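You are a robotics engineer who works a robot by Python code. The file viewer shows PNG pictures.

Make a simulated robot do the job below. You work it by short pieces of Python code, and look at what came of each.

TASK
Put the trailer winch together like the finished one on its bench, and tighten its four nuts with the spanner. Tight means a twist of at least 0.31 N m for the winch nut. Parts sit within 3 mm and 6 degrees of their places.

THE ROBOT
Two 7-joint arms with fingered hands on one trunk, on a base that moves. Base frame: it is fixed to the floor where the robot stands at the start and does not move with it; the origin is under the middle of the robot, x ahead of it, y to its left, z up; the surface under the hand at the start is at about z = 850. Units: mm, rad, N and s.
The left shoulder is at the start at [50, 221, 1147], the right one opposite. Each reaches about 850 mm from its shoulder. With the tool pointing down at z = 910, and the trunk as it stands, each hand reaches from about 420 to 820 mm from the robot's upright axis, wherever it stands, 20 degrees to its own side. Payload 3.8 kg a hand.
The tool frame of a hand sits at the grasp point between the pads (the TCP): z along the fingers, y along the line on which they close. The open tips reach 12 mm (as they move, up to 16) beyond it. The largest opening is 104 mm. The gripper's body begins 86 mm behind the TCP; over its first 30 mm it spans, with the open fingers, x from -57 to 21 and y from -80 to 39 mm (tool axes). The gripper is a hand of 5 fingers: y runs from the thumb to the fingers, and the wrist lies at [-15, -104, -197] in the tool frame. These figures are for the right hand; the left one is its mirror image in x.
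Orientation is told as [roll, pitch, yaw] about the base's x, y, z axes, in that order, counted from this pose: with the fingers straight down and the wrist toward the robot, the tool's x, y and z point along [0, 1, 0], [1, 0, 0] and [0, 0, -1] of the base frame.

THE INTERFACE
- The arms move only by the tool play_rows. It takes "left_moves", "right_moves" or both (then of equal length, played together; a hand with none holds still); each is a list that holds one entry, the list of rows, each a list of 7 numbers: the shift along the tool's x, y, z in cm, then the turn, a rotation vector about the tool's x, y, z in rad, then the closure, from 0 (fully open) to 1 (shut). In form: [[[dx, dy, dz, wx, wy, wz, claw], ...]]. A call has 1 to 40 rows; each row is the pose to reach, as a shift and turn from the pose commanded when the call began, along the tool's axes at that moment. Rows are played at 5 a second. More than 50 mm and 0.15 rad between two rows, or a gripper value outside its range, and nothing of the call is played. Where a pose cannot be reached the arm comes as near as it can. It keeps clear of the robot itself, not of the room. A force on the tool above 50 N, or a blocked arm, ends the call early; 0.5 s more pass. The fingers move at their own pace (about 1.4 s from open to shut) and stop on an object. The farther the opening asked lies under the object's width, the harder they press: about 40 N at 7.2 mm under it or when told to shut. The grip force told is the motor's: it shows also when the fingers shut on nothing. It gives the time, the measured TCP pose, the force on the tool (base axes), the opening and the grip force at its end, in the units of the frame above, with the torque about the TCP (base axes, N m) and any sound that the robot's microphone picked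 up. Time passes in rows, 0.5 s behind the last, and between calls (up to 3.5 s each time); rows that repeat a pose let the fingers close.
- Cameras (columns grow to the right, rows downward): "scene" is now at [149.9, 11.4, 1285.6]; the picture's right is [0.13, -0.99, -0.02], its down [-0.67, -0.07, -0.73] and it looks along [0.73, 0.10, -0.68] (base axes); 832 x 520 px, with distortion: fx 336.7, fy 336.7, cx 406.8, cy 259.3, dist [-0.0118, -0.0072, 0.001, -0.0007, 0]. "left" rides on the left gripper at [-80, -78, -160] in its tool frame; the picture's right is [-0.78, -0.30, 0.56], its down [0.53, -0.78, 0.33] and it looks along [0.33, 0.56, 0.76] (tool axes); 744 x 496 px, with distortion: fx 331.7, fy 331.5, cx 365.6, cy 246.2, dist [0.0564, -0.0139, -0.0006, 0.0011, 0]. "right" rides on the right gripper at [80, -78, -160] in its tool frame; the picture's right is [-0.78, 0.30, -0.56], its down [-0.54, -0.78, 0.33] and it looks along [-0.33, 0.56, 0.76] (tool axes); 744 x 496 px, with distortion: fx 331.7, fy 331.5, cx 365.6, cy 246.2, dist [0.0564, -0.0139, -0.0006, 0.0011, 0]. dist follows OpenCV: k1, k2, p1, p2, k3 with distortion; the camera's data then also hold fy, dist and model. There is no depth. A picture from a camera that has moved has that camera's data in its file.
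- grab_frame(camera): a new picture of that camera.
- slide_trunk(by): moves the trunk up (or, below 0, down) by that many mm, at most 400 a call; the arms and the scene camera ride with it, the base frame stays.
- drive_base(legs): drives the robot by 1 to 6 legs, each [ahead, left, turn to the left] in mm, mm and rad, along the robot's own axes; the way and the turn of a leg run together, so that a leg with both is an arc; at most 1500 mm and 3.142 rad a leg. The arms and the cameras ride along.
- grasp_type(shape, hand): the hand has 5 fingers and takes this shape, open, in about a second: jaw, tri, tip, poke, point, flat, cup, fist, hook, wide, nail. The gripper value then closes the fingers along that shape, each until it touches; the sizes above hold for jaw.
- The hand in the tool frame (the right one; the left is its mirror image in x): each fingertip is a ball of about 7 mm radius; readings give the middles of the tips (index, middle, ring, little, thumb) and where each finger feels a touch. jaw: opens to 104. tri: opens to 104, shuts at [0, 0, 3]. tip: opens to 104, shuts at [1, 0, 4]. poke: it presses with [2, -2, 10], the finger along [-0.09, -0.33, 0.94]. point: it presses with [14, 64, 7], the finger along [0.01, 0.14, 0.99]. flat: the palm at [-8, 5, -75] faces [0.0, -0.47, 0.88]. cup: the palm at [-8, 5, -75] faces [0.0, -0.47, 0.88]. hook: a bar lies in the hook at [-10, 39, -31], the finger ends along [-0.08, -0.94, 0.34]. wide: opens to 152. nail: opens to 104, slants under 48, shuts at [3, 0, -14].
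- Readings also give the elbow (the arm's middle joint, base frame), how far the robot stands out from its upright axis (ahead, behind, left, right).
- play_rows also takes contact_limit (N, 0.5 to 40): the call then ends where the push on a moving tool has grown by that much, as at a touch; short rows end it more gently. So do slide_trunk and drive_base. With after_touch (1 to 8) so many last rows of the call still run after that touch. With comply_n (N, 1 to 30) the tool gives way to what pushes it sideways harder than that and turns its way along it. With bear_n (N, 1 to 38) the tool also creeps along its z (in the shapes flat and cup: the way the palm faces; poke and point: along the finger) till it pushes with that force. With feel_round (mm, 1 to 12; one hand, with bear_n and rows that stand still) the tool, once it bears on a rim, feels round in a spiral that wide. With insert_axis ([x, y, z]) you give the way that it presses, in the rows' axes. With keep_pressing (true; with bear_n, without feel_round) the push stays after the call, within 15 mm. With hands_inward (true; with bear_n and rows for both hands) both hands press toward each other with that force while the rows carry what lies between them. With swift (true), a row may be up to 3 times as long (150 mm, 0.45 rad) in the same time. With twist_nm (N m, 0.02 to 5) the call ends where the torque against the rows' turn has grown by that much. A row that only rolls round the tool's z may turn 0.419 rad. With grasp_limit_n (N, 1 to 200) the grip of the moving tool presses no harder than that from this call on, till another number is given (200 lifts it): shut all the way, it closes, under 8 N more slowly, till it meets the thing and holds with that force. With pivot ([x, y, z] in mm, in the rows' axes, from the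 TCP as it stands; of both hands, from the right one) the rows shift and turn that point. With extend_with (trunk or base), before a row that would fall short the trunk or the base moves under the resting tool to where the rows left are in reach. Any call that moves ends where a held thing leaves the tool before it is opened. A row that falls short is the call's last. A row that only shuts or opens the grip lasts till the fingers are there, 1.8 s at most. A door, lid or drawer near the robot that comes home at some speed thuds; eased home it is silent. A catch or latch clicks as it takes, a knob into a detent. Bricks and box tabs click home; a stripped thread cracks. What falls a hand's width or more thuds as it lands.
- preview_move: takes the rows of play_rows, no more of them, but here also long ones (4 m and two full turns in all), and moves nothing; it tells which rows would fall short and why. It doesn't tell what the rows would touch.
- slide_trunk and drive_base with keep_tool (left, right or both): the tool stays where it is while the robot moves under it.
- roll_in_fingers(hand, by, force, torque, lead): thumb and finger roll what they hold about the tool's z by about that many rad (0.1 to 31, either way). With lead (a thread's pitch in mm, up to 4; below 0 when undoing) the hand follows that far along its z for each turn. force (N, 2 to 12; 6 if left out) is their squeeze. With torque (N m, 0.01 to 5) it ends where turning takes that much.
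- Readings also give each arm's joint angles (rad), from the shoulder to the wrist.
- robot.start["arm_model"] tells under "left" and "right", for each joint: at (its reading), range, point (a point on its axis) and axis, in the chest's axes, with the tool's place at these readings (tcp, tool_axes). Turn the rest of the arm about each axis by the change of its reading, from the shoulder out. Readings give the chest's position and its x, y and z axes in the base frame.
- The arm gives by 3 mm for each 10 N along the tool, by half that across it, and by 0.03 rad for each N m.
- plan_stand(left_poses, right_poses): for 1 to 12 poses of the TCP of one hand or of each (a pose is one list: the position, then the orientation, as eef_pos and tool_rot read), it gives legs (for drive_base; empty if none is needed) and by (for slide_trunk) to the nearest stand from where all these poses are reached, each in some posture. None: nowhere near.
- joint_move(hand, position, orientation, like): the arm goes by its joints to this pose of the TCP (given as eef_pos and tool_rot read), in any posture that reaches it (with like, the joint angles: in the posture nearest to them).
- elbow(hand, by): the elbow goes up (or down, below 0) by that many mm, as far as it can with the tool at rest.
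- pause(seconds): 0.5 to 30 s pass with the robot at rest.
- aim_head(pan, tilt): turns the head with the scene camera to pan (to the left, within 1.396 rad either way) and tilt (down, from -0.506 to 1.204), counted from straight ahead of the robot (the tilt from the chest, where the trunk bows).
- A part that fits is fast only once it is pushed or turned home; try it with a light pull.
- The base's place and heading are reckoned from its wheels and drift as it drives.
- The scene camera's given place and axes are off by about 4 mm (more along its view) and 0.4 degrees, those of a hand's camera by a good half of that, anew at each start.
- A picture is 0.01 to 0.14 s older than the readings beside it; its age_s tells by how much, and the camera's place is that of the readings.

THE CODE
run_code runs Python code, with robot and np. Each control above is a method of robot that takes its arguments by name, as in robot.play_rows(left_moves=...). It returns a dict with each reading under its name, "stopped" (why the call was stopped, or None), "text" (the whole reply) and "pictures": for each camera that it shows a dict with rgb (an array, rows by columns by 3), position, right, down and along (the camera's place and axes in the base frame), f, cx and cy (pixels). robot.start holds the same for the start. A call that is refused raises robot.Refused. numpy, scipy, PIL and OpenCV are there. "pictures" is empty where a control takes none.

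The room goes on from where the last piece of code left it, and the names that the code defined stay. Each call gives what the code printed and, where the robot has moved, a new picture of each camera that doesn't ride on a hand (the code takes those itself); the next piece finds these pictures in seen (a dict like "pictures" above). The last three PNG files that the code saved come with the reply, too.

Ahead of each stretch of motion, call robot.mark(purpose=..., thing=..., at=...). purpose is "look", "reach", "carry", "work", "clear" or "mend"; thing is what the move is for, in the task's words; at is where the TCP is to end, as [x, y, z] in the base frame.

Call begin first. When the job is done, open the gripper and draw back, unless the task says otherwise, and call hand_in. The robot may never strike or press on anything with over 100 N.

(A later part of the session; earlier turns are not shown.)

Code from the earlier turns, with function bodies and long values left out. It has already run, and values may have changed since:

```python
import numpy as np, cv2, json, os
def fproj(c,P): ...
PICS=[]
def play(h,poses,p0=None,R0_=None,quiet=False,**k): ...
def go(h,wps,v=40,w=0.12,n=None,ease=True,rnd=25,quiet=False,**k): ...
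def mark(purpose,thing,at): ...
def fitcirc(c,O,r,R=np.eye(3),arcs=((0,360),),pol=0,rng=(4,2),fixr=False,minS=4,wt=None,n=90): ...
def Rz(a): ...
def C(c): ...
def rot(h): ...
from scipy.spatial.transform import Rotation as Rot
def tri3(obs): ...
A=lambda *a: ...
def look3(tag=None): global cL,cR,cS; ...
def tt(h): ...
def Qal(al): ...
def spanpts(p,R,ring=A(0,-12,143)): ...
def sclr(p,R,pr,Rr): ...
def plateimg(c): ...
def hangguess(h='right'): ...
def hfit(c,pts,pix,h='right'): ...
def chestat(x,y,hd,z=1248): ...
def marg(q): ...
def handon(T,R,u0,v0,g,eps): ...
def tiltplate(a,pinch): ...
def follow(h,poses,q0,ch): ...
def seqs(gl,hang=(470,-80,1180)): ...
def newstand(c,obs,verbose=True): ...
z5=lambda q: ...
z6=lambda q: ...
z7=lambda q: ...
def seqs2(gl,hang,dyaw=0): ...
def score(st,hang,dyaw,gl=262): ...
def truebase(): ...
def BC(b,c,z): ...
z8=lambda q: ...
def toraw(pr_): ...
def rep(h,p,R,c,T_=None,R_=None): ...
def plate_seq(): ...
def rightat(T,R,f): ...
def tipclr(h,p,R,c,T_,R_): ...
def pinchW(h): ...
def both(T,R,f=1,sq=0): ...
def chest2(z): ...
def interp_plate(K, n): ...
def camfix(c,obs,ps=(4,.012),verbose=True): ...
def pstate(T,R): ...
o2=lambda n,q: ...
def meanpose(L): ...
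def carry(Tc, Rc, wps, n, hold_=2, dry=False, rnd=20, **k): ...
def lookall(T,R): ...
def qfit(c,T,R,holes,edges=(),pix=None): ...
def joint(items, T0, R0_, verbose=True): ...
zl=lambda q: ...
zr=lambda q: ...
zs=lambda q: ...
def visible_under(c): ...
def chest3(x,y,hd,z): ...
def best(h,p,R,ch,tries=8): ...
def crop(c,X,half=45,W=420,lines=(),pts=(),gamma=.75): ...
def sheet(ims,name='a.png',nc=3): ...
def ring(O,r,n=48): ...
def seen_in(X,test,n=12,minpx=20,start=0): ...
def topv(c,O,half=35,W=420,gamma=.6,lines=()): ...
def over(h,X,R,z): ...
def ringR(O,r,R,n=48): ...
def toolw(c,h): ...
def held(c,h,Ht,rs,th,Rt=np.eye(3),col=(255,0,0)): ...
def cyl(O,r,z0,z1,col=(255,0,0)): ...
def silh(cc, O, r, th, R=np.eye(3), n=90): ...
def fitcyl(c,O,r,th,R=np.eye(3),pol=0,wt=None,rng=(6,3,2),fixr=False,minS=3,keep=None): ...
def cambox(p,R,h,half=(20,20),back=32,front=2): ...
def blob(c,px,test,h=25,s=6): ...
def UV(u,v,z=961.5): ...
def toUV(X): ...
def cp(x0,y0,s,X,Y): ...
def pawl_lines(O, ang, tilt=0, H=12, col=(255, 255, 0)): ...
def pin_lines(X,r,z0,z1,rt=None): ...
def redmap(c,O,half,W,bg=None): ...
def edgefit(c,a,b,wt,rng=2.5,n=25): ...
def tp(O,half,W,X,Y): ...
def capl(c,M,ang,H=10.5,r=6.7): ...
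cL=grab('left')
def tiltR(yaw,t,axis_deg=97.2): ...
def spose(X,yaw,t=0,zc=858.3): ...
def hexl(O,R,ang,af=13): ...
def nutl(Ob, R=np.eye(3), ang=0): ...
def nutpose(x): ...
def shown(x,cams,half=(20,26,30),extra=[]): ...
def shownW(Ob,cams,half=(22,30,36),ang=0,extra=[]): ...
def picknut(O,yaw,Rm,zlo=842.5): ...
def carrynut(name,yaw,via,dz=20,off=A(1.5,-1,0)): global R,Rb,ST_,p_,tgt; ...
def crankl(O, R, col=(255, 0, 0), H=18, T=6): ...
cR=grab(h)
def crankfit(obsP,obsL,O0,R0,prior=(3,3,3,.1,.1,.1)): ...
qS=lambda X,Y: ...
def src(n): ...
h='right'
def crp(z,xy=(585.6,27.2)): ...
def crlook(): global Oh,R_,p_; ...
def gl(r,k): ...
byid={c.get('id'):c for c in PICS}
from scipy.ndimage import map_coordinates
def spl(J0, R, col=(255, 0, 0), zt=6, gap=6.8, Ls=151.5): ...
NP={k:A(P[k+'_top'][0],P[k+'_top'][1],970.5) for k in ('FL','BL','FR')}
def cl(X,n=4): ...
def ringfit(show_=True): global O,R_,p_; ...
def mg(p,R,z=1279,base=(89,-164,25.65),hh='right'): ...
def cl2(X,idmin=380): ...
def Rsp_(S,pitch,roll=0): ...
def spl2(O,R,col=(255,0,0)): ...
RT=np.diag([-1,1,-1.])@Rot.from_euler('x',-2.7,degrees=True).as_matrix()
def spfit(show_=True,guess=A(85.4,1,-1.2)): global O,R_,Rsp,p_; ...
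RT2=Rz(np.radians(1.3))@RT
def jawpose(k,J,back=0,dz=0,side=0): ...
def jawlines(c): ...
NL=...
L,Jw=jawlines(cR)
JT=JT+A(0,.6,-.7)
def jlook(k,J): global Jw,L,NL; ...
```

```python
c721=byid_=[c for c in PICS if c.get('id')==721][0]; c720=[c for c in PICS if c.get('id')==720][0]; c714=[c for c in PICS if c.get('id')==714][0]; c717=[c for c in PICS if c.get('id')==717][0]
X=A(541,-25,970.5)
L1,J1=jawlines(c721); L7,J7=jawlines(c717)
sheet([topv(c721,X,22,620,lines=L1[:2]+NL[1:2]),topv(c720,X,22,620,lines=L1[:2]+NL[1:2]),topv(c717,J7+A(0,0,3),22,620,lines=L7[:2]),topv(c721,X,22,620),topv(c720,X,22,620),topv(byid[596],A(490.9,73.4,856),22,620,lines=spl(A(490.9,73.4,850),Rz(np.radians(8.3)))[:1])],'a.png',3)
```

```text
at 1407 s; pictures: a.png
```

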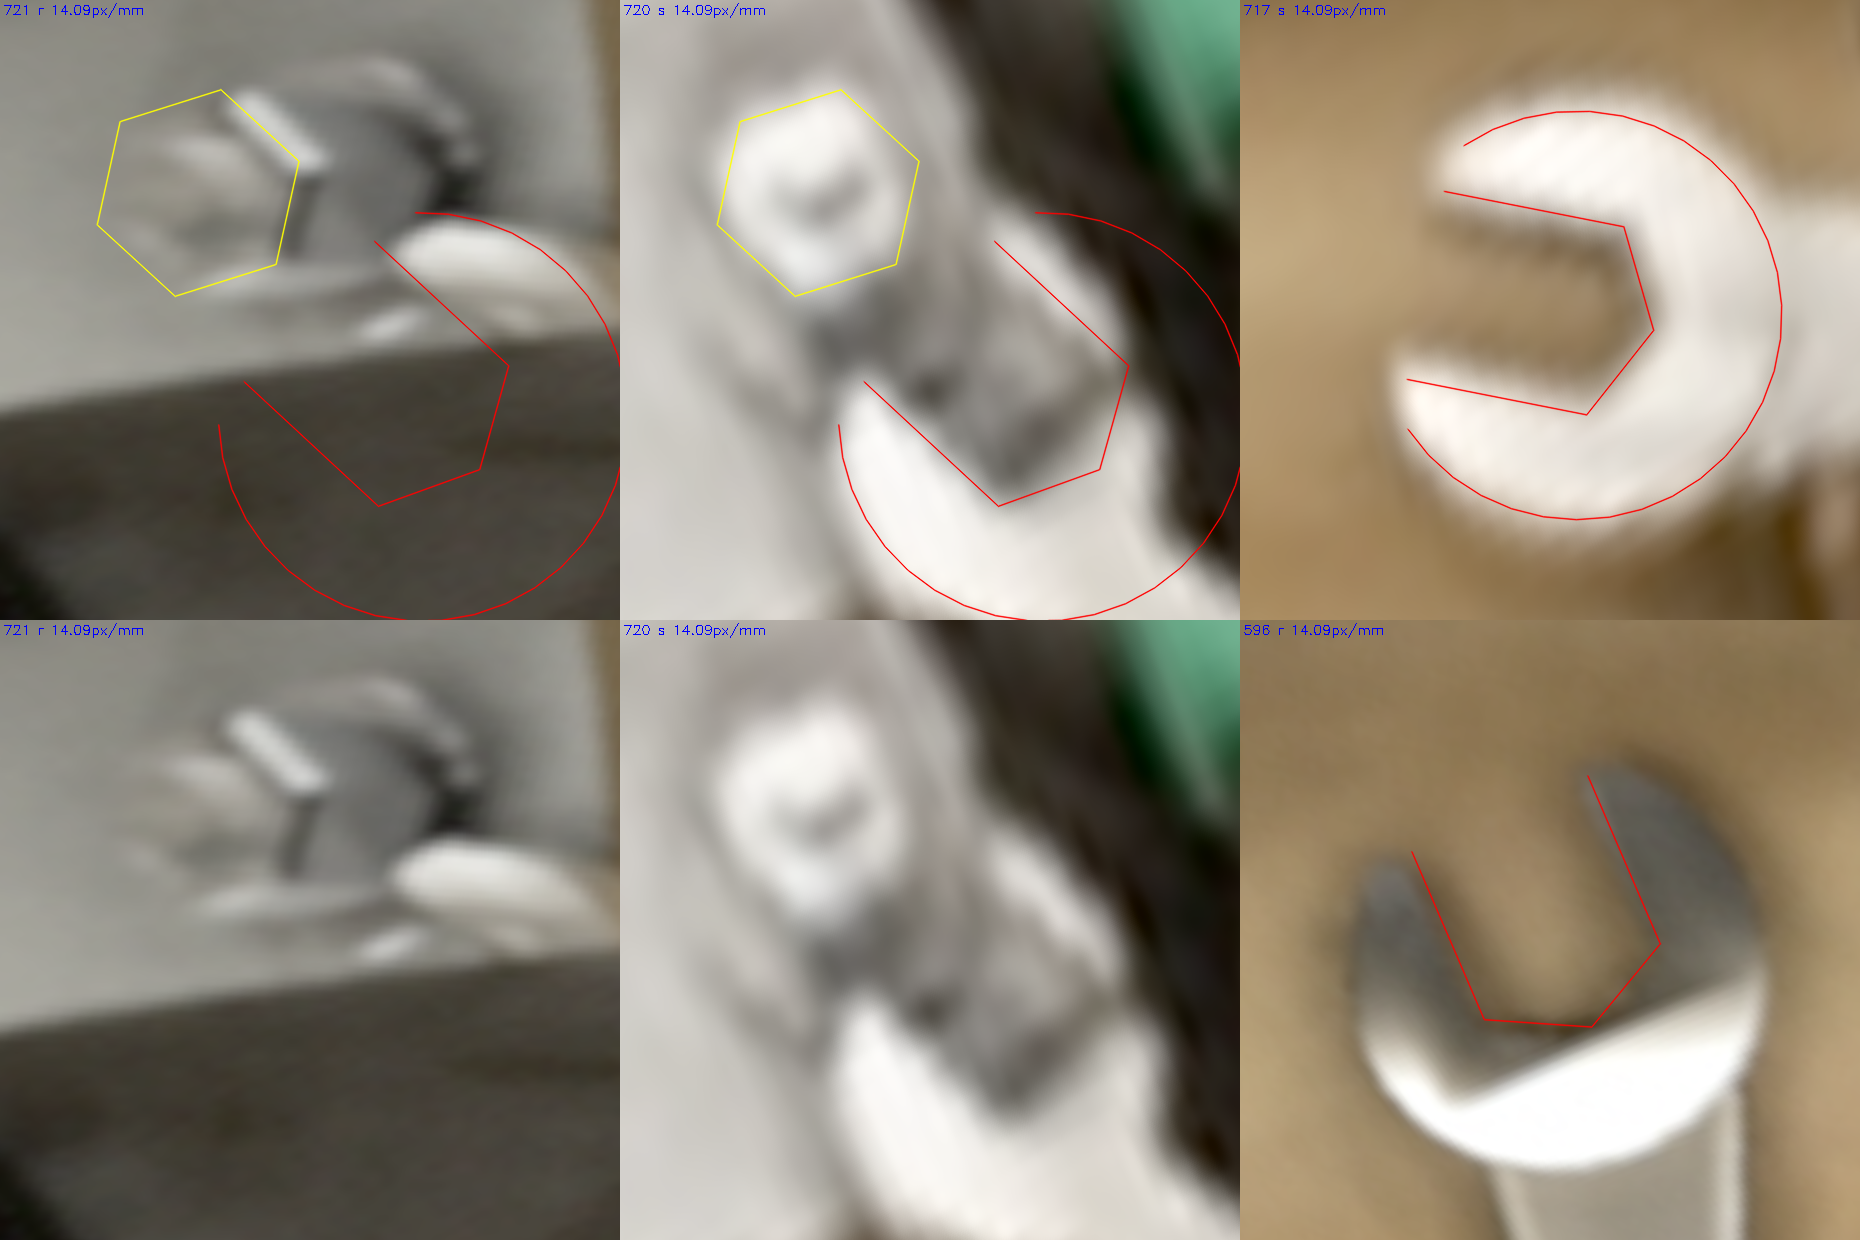

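```python
byid={c.get('id'):c for c in PICS}
def ring3(cs,cr):
    p_,R_=toolw(cr,h); Rs=R_@RT2.T
    a,ra,qa=fitcirc(cr,p_+R_@A(85,.6,-1.2),7.1,R=Rs,pol=1,rng=(8,4,2))
    b,rb,qb=fitcirc(cs,a,6.8,R=Rs,pol=1,rng=(3,2,1.5))
    X,e=tri3([(C(cr),fproj(C(cr),a)[0]),(C(cs),fproj(C(cs),b)[0])])
    return X,R_.T@(X-p_),e,round(ra,2),round(rb,2),qb
for i in (717,720,723,726): print(i,ring3(byid[i],byid[i+1]))
sheet([crop(byid[i],ring3(byid[i],byid[i+1])[0],20,450,lines=[(ring(ring3(byid[i],byid[i+1])[0],r_),(255,0,0)) for r_ in (7.05,10.3)]) for i in (717,720,723,726)],'a.png',4)
```

```text
717 (array([ 556.78, -334.01,  897.18]), array([83.86,  0.66, -0.95]), [0.8, 0.8], np.float64(7.16), np.float64(10.05), (89, 84, 0.15))
720 (array([ 462.65, -167.6 ,  972.57]), array([84.51,  1.22, -1.08]), [0.8, 0.8], np.float64(7.15), np.float64(6.84), (90, 90, 0.12))
723 (array([ 472.3 , -162.07,  970.44]), array([84.01,  1.66,  1.19]), [1.1, 1.1], np.float64(7.05), np.float64(6.88), (90, 89, 0.17))
726 (array([ 470.48, -161.04,  968.69]), array([85.47,  0.86, -0.11]), [0.3, 0.3], np.float64(6.96), np.float64(3.6), (76, 61, 0.33))
at 1407 s; pictures: a.png
```

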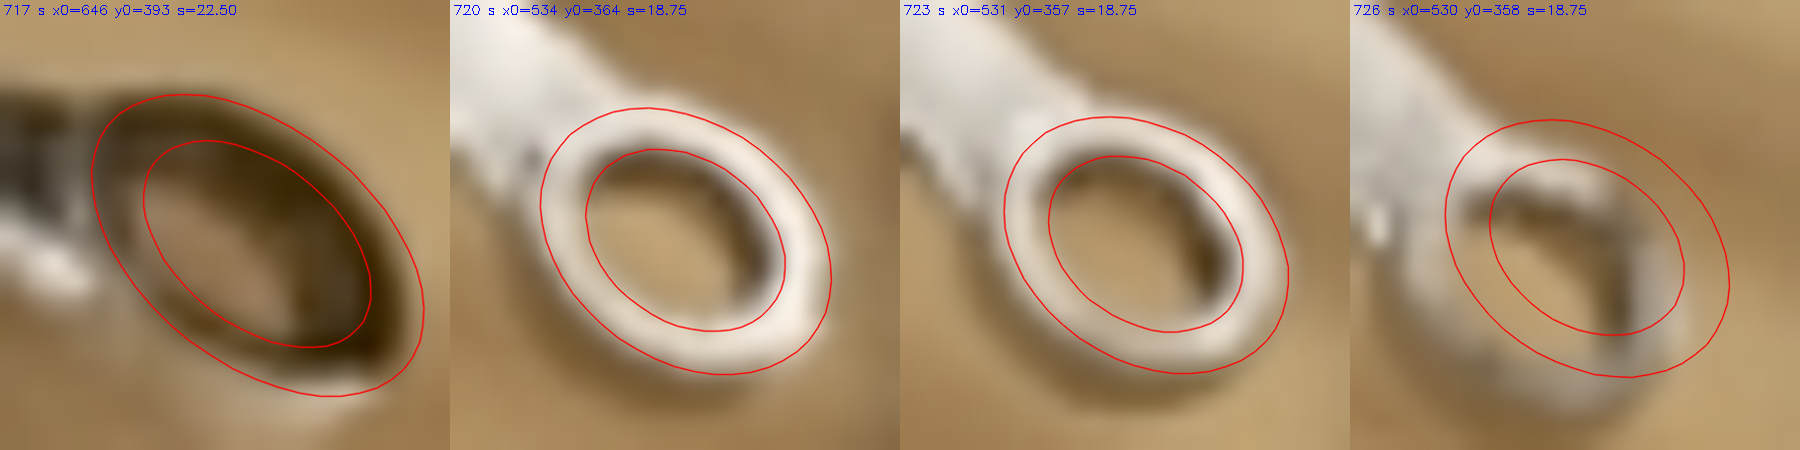

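```python
def wig(k,J,back,angs,side=0,dz=0,f=3):
    rows=[]
    for a in angs:
        T,Rh=jawpose(k,J,back=back,side=side,dz=dz); Z=Rz(np.radians(a)); c0=NP[k]-3*A(np.cos(np.radians(J)),np.sin(np.radians(J)),0)
        rows.append((c0+Z@(T-c0),Z@Rh,1))
    ax=rot(h).T@A(np.cos(np.radians(J)),np.sin(np.radians(J)),0)
    return play(h,rows,bear_n=f,insert_axis=[float(x) for x in ax])
r=wig('FR',47.5,10,(0,2,4.5,2,-1.5,-4.5,-2,0,0),side=-.4,dz=.5); print(tt(h))
jlook('FR',47.5)
```

```text
right t 1408.7 pos [526.9, -75.3, 969.5] rot [  0.3  -2.9 154.8] F [-0.7, -3.6, -0.5] T [0.01, -0.02, 0.01] w 10.5 g 5.2 stopped None
   | right_touch: [[8.5, 6.1, 4.1], [-9.2, 6.0, 3.3], -, -, [0.2, -6.9, 2.0]]
   | right joints allow a turn about the tool's z of: [4.014, -1.745]
[8.5, 6.1, 4.1] [-9.2, 6.0, 3.3] [0.2, -6.9, 2.0]
ring [86.49 -1.65 -1.32] 6.96 (90, 90, 0.14)
jaw along/left/up -9.2 -1.1 -0.9
at 1409 s; pictures: scene, a.png
```

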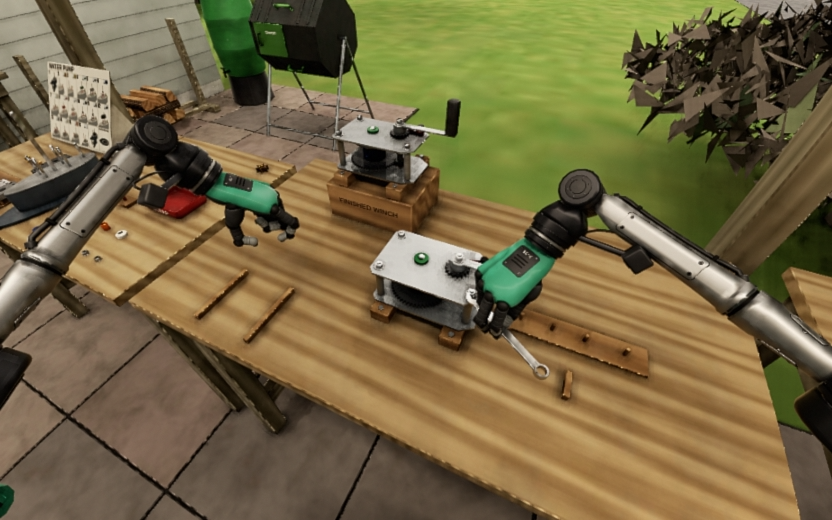

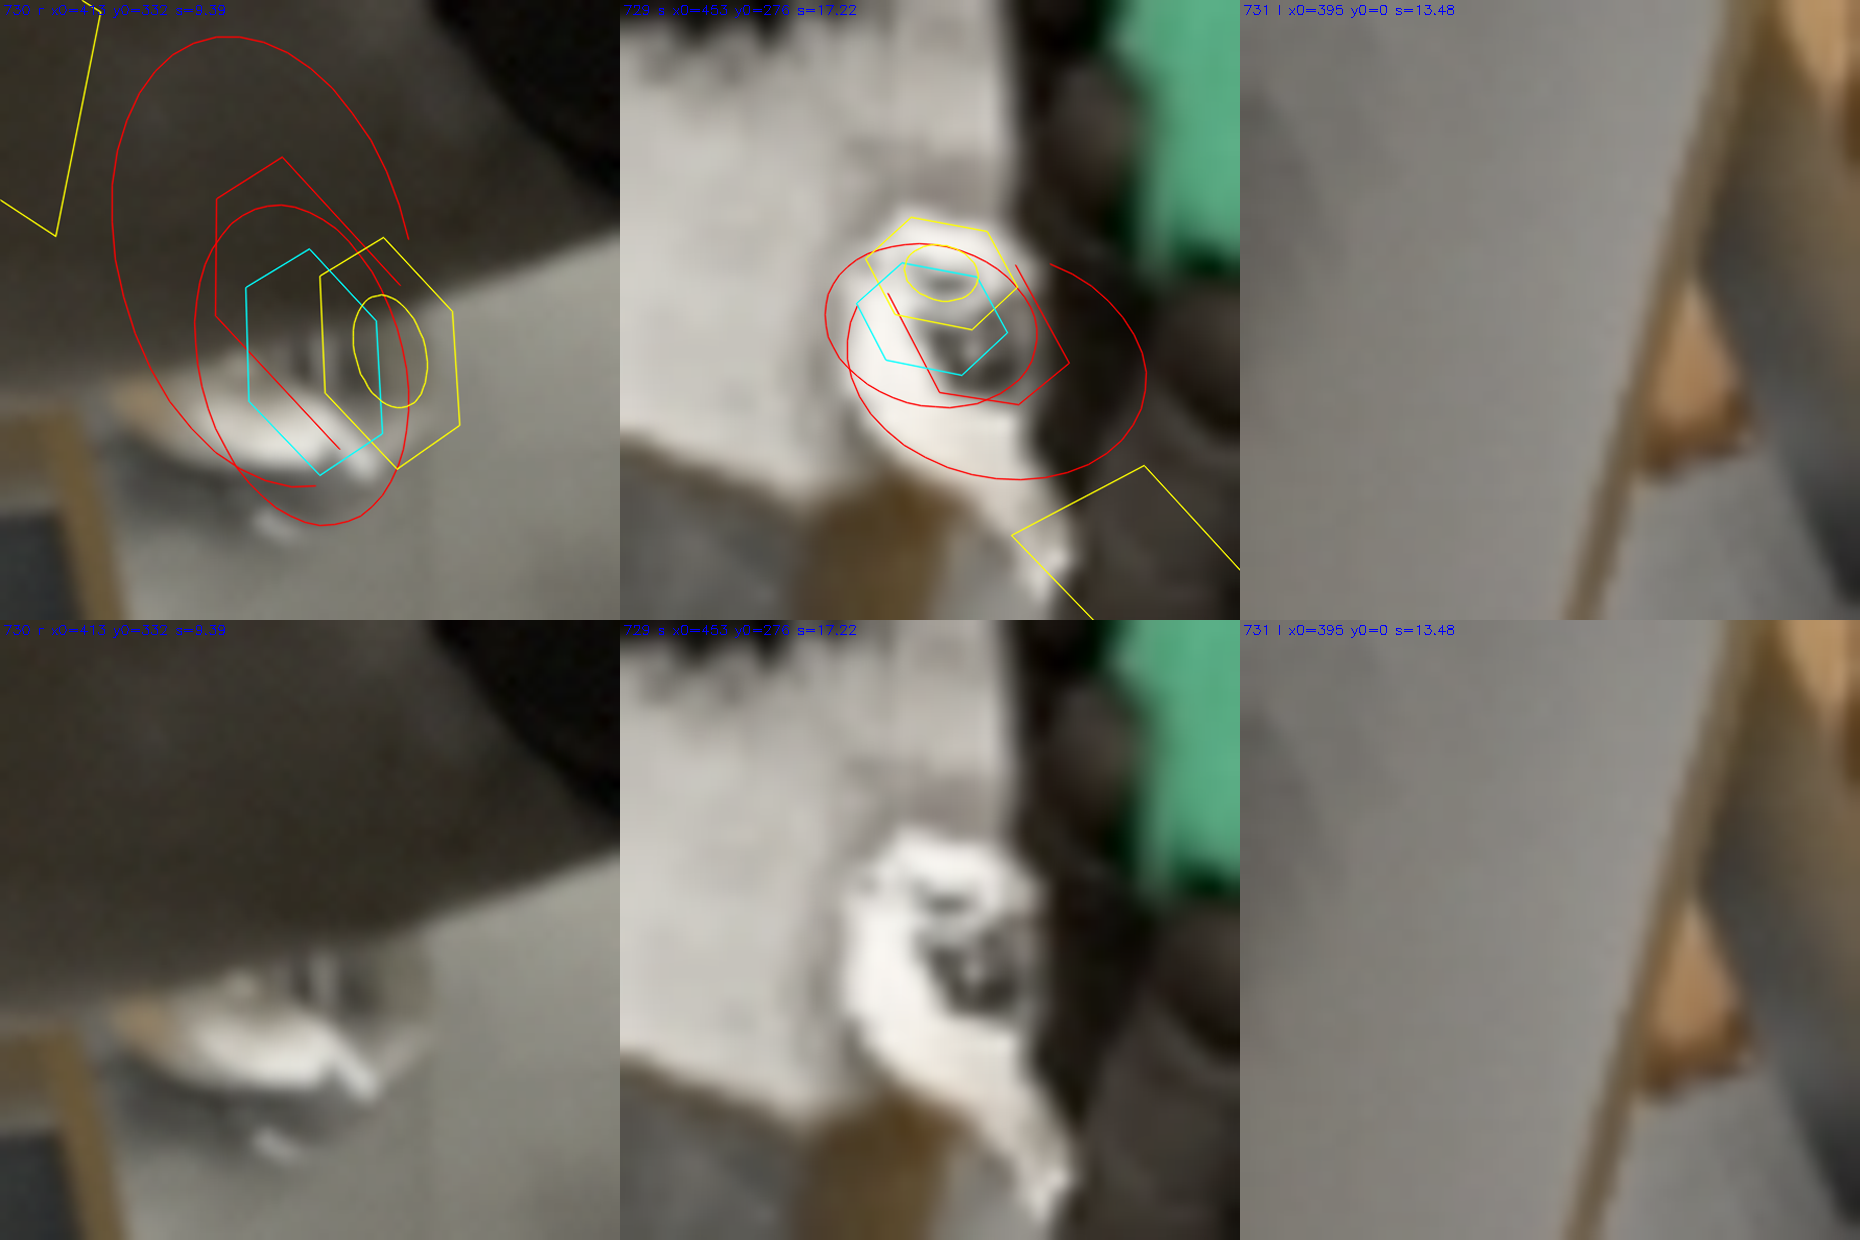

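```python
byid={c.get('id'):c for c in PICS}
def harm(c,O,Rs,ch=2):
    cc=C(c); th=np.radians(np.arange(0,360,2.5)); rs=np.arange(4,13,.05)
    g=(c['rgb'][...,ch]/255.)**2.2
    D=np.cos(th)[:,None]*Rs[:,0]+np.sin(th)[:,None]*Rs[:,1]
    px=fproj(cc,(O+rs[None,:,None]*D[:,None,:]).reshape(-1,3)); I=map_coordinates(g,[px[:,1],px[:,0]],order=3).reshape(len(th),len(rs))
    ed=[]
    for row in I:
        lo=row[15:30].mean(); hi=row[88:100].mean(); m=(lo+hi)/2; k=np.argmax(row[30:]>m)+30; ed.append(rs[k-1]+.05*(m-row[k-1])/(row[k]-row[k-1]+1e-9))
    ed=np.array(ed); F=np.fft.rfft(ed)/len(ed)*2
    pr=I.mean(0); gr=np.gradient(pr,.05); sig=(pr[88:100].mean()-pr[15:30].mean())/gr[:90].max()/2.5066
    return round(ed.mean(),2),round(abs(F[12]),3),round(float(np.degrees(-np.angle(F[12]))/12),1),round(abs(F[6]),3),round(float(np.median(np.abs(F[8:18]))),3),'sigma mm',round(sig,2),'MTF',round(float(np.exp(-2*np.pi**2*sig**2/3.75**2)),2)
ims_=[]
for i in (709,712,715,718,721,724,727):
    c=byid[i]; p_,R_=toolw(c,h); Rs=R_@RT2.T if i>=712 else Rsp_(99.7,4.9)
    g=p_+R_@A(85,.6,-1.2) if i>712 else A(568,-337.5,858.7)
    a,ra,qa=fitcirc(c,g,7.1,R=Rs,pol=1,rng=(8,4,2)); print(i,round(ra,2),harm(c,a,Rs))
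    if i in(709,718,721): ims_.append(crop(c,a,13,620,gamma=1.6))
sheet(ims_,'a.png',3)
```

```text
709 7.13 (np.float64(7.34), np.float64(0.092), -0.2, np.float64(0.031), 0.015, 'sigma mm', np.float64(0.38), 'MTF', 0.82)
712 7.12 (np.float64(7.42), np.float64(0.09), 0.9, np.float64(0.012), 0.007, 'sigma mm', np.float64(0.42), 'MTF', 0.78)
715 7.1 (np.float64(7.4), np.float64(0.086), -0.4, np.float64(0.012), 0.008, 'sigma mm', np.float64(0.44), 'MTF', 0.76)
718 7.16 (np.float64(7.37), np.float64(0.081), -1.4, np.float64(0.017), 0.01, 'sigma mm', np.float64(0.41), 'MTF', 0.79)
721 7.15 (np.float64(7.37), np.float64(0.072), 0.1, np.float64(0.003), 0.01, 'sigma mm', np.float64(0.47), 'MTF', 0.73)
724 7.05 (np.float64(7.26), np.float64(0.086), 0.3, np.float64(0.006), 0.012, 'sigma mm', np.float64(0.46), 'MTF', 0.74)
727 6.96 (np.float64(7.16), np.float64(0.079), -1.2, np.float64(0.014), 0.01, 'sigma mm', np.float64(0.44), 'MTF', 0.76)
at 1409 s; pictures: a.png
```

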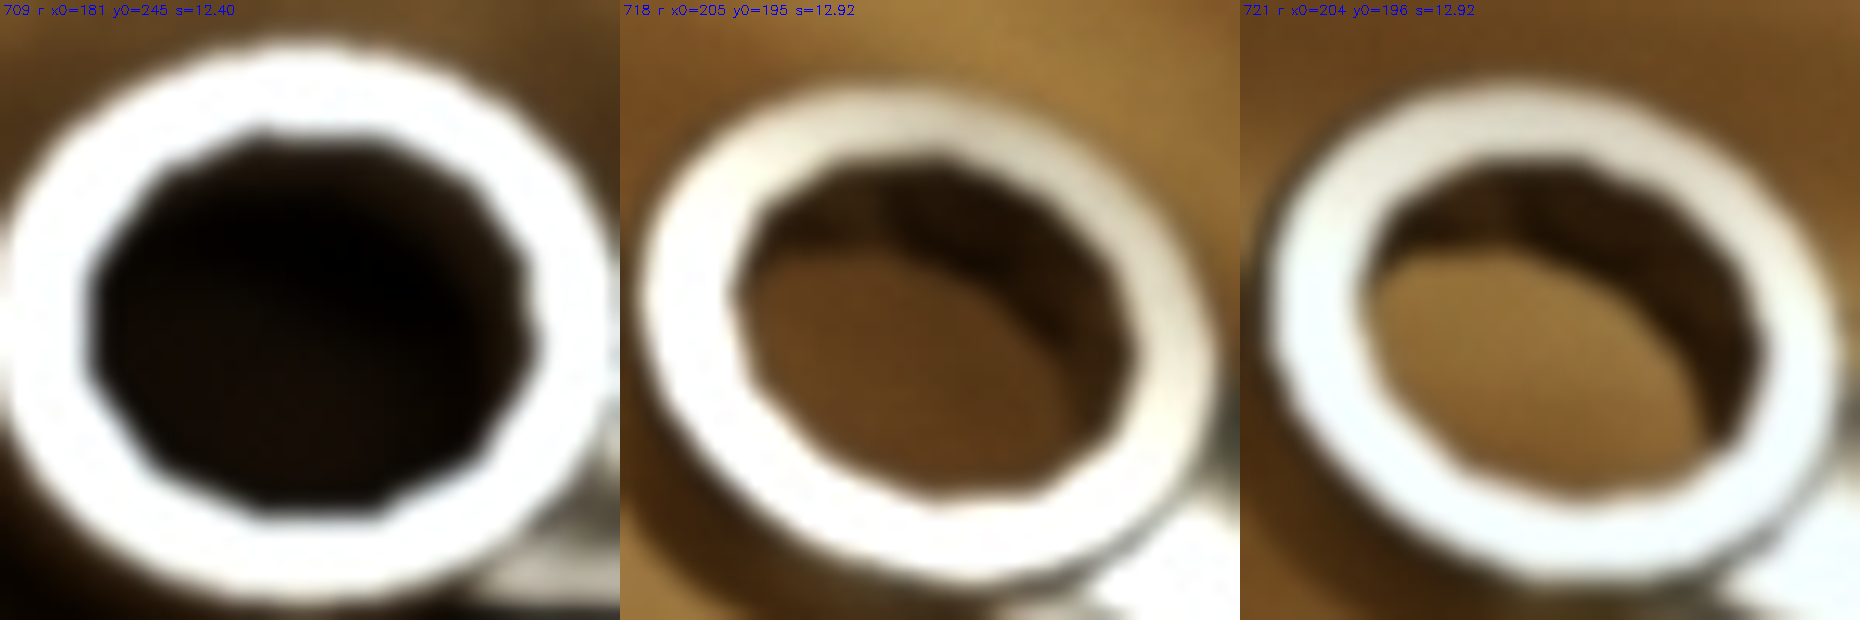

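```python
mark('mend','spanner',jawpose('FR',47.5,back=18)[0])
r=go(h,[(*jawpose('FR',47.5,back=18,dz=0),1)],v=4); print(tt(h))
jlook('FR',47.5); print(ring3(cS,cR))
X=A(541,-25,970.5); L,Jw=jawlines(cR)
sheet([topv(cR,X,22,900,lines=L[:2]+NL[1:2]),topv(cS,X,22,900,lines=L[:2]+NL[1:2])],'b.png',2)
```

```text
right t 1410.0 pos [521.0, -80.4, 970.1] rot [ -0.1  -2.6 155.3] F [0.4, -0.1, -0.9] T [0.01, 0.0, -0.04] w 8.1 g 5.0 stopped None
   | right_touch: [[7.1, 6.8, 4.0], [-9.2, 5.7, 3.7], -, -, [0.5, -6.9, 2.9]]
   | right joints allow a turn about the tool's z of: [4.014, -1.92]
[7.1, 6.8, 4.0] [-9.2, 5.7, 3.7] [0.5, -6.9, 2.9]
ring [85.96 -2.74 -1.38] 6.92 (90, 86, 0.21)
jaw along/left/up -17.0 0.5 0.3
(array([ 467.42, -166.79,  966.36]), array([84.86, -0.07,  3.57]), [1.3, 1.3], np.float64(6.91), np.float64(6.77), (90, 90, 0.14))
at 1410 s; pictures: scene, a.png, b.png
```

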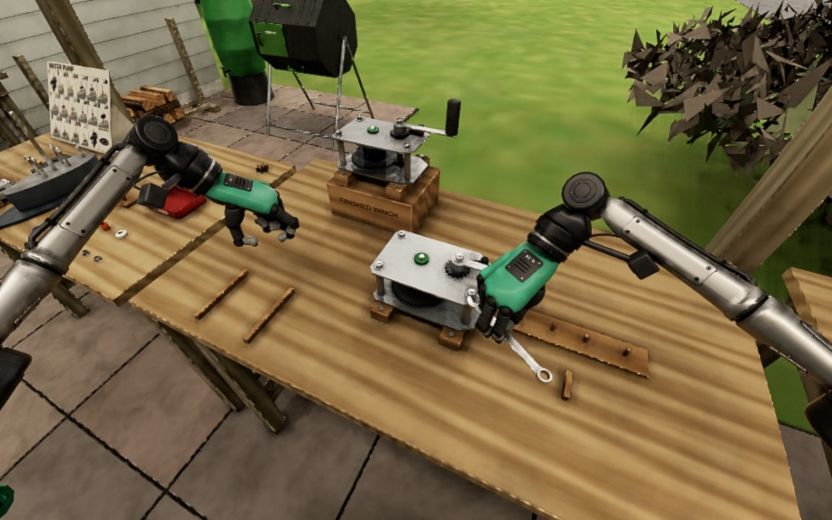

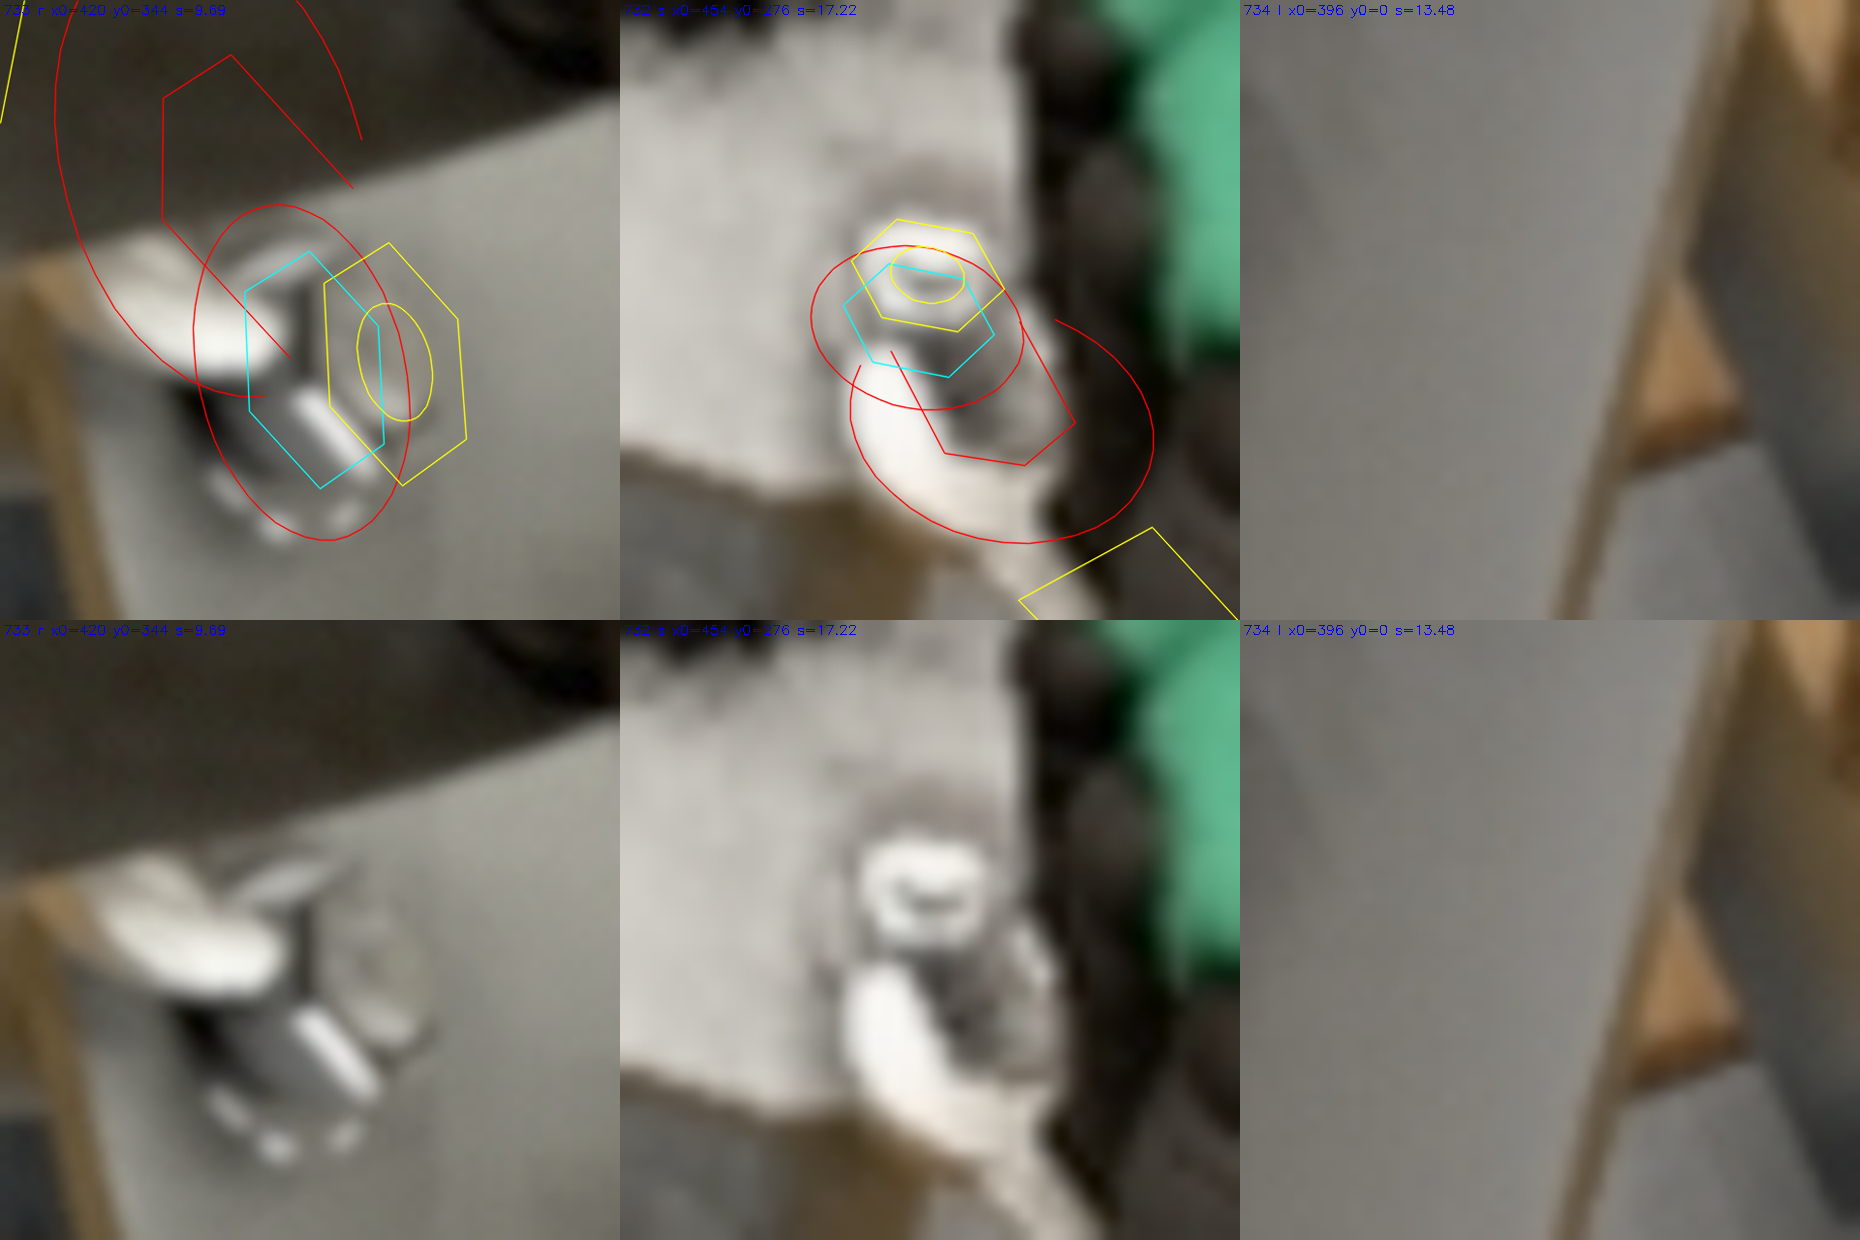

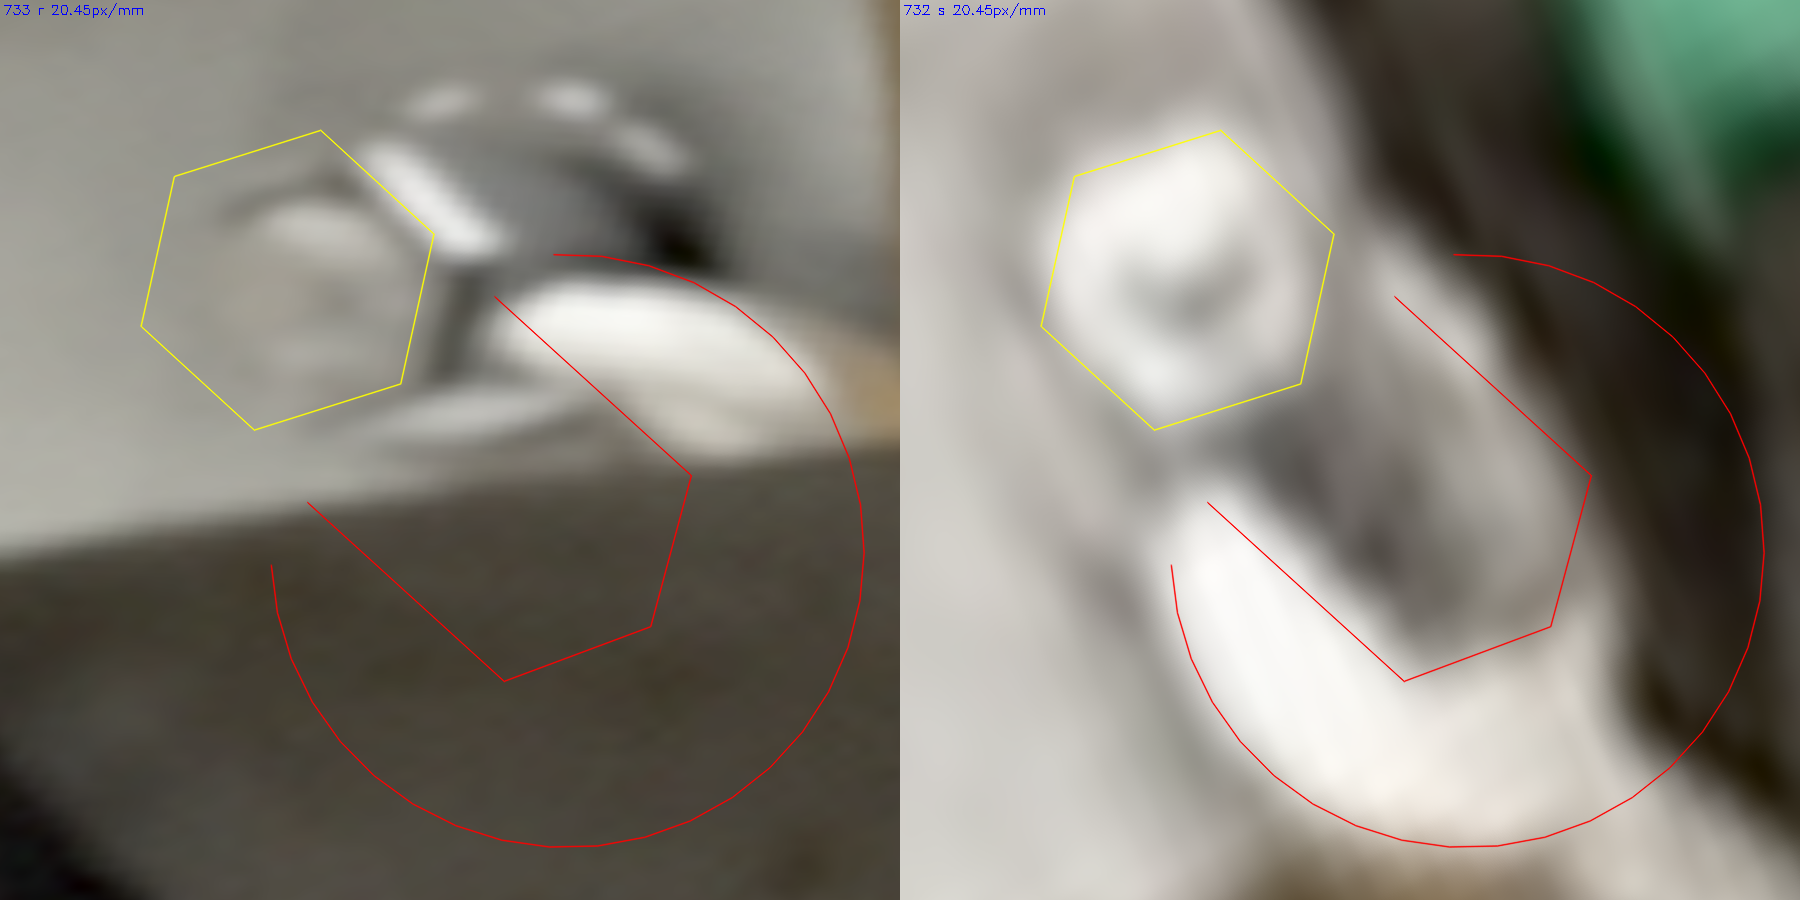

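```python
JT=A(-68.6,-4.0,0.0)
RT2=Rot.from_euler('y',3.2,degrees=True).as_matrix()@Rz(np.radians(1.0))@RT
print('ring end height vs jaw when level:',(RT2@(A(84.9,0,7.4)-JT))[2])
def tippose(k,J,th,a,l,dz=0,sg=1):
    # sg=+1: the left prong's tip at (a,l) in the nut's frame; jaw turned by th
    e=A(np.cos(np.radians(J)),np.sin(np.radians(J)),0); n=A(-e[1],e[0],0); Zt=Rz(np.radians(J+th))
    X=NP[k]+A(0,0,-3+dz)+a*e+l*n-Zt@A(7.3,6.9*sg,0); Rh=Rz(np.radians(J+th+15.5))@RT2
    return X-Rh@JT,Rh
mark('work','nut',jawpose('FR',47.5)[0])
r=go(h,[(*tippose('FR',47.5,-20,-7.5,9),1),(*tippose('FR',47.5,-20,-1.5,9),1)],v=6,w=.07,rnd=2,contact_limit=3.5); print(tt(h))
jlook('FR',47.5)
```

```text
ring end height vs jaw when level: 1.3794005942713203
right t 1412.3 pos [501.6, -57.5, 973.0] rot [  3.1  -3.  134.6] F [-1.1, -1.2, 0.1] T [-0.02, -0.01, 0.02] w 8.0 g 4.7 stopped None
   | right_touch: [[8.8, 5.5, 3.8], [-8.4, 5.4, 4.6], -, -, [0.2, -8.5, 3.1]]
   | right joints allow a turn about the tool's z of: [2.443, -2.269]
[8.8, 5.5, 3.8] [-8.4, 5.4, 4.6] [0.2, -8.5, 3.1]
ring [86.14 -1.23 -1.31] 6.9 (90, 89, 0.24)
jaw along/left/up -12.2 5.5 1.6
at 1412 s; pictures: scene, a.png
```

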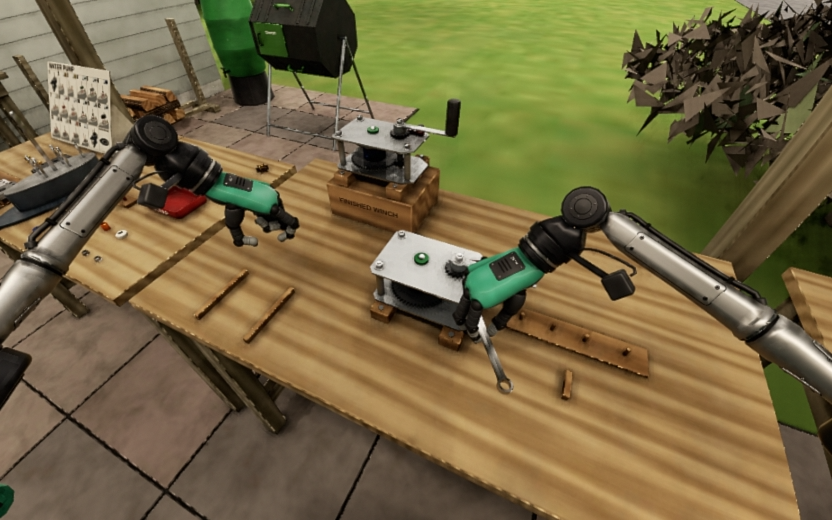

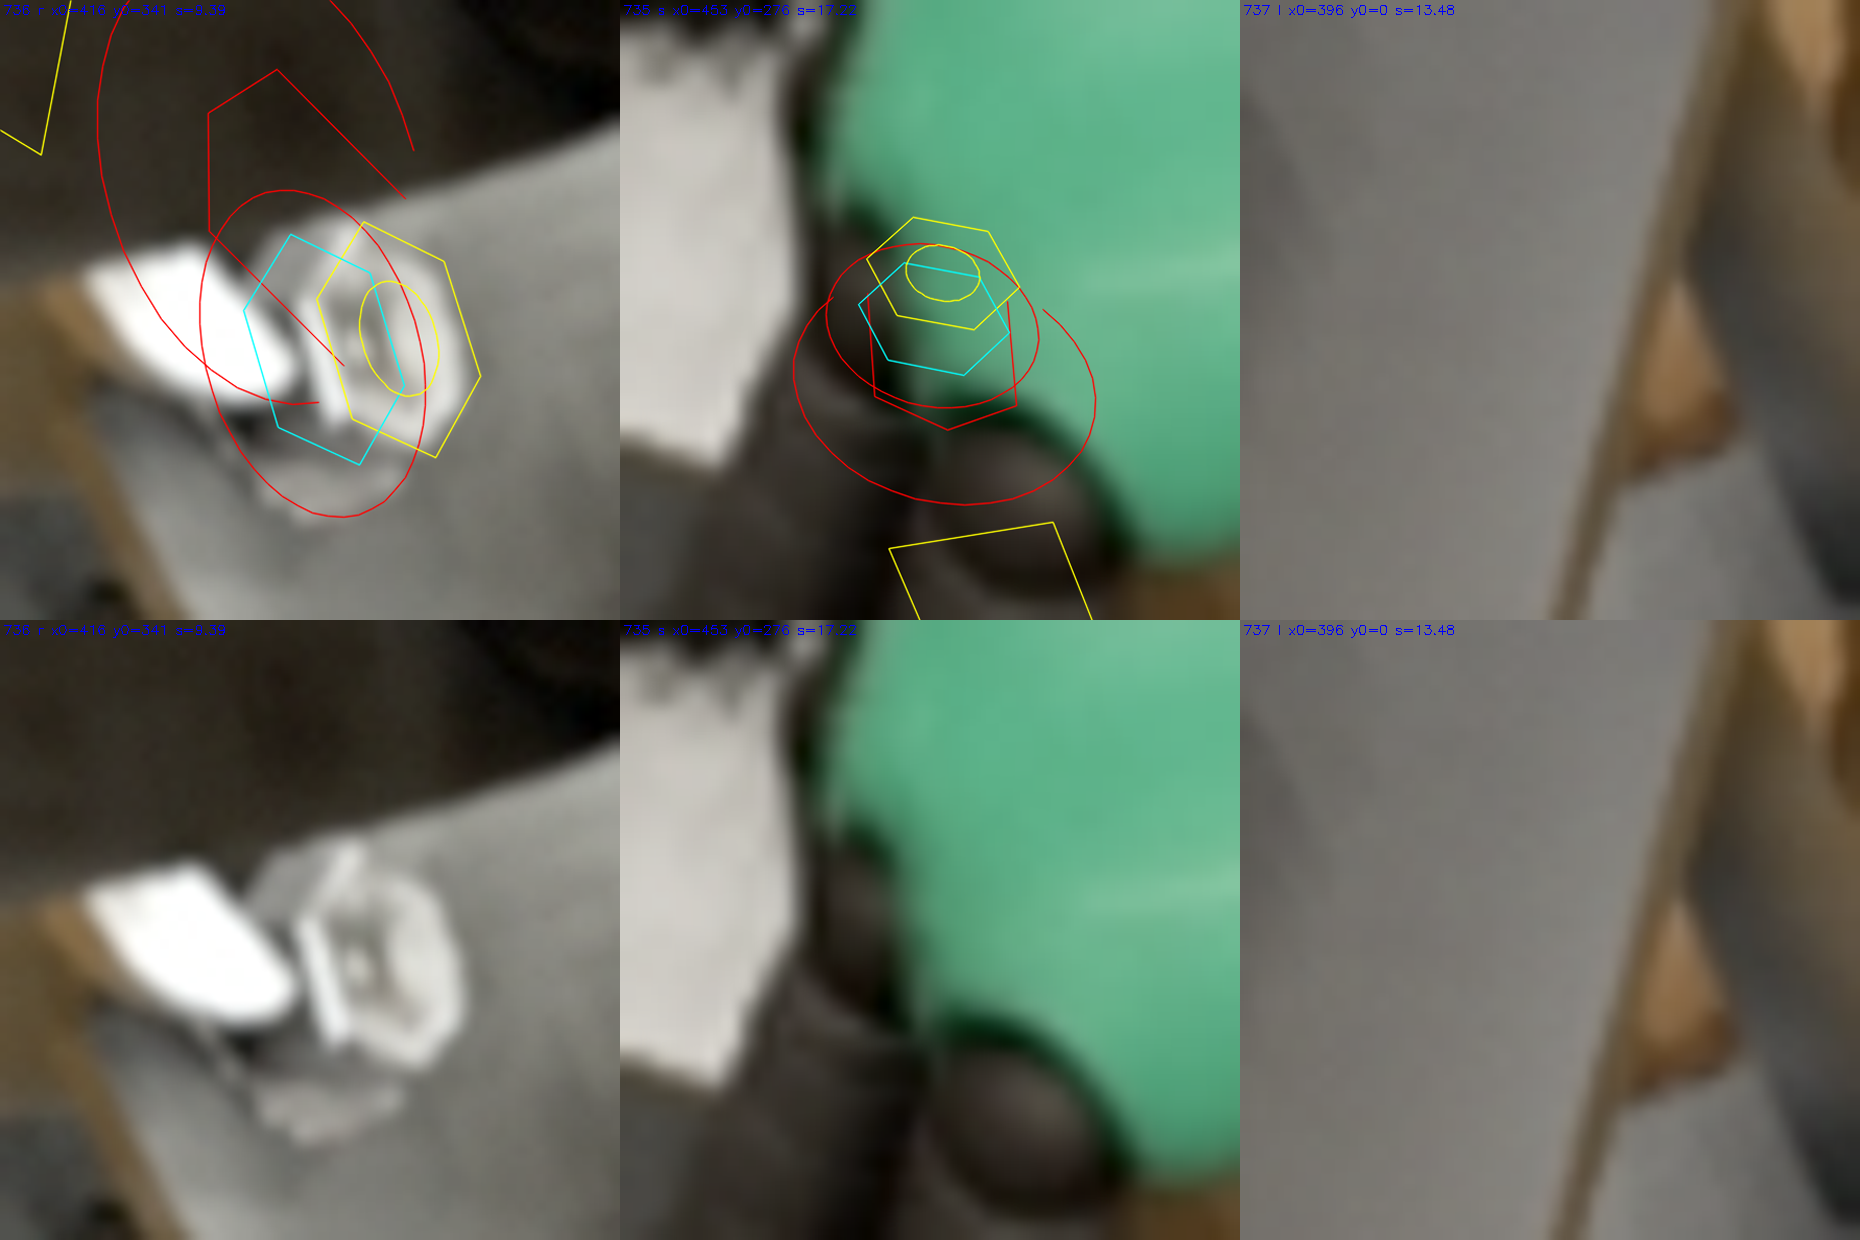

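```python
wps=[(*tippose('FR',47.5,-20,-3.4,4.2,dz=.3),1),(*tippose('FR',47.5,-10,-3.4,4.2,dz=.3),1),(*tippose('FR',47.5,0,-3.2,4.2,dz=.3),1)]
r=go(h,wps,v=5,w=.07,rnd=1,ease=False,contact_limit=4); print(tt(h))
jlook('FR',47.5)
```

```text
right t 1414.2 pos [529.9, -75.0, 972.9] rot [  3.3  -2.6 154.6] F [-0.4, -1.3, -0.6] T [0.02, 0.01, -0.04] w 9.7 g 4.8 stopped None
   | right_touch: [[7.8, 6.2, 3.9], [-9.2, 6.7, 3.9], -, -, [-0.4, -7.2, 3.2]]
   | right joints allow a turn about the tool's z of: [4.014, -1.745]
[7.8, 6.2, 3.9] [-9.2, 6.7, 3.9] [-0.4, -7.2, 3.2]
ring [87.43 -3.5  -1.41] 6.9 (90, 89, 0.15)
jaw along/left/up -7.8 -3.5 1.3
at 1414 s; pictures: scene, a.png
```

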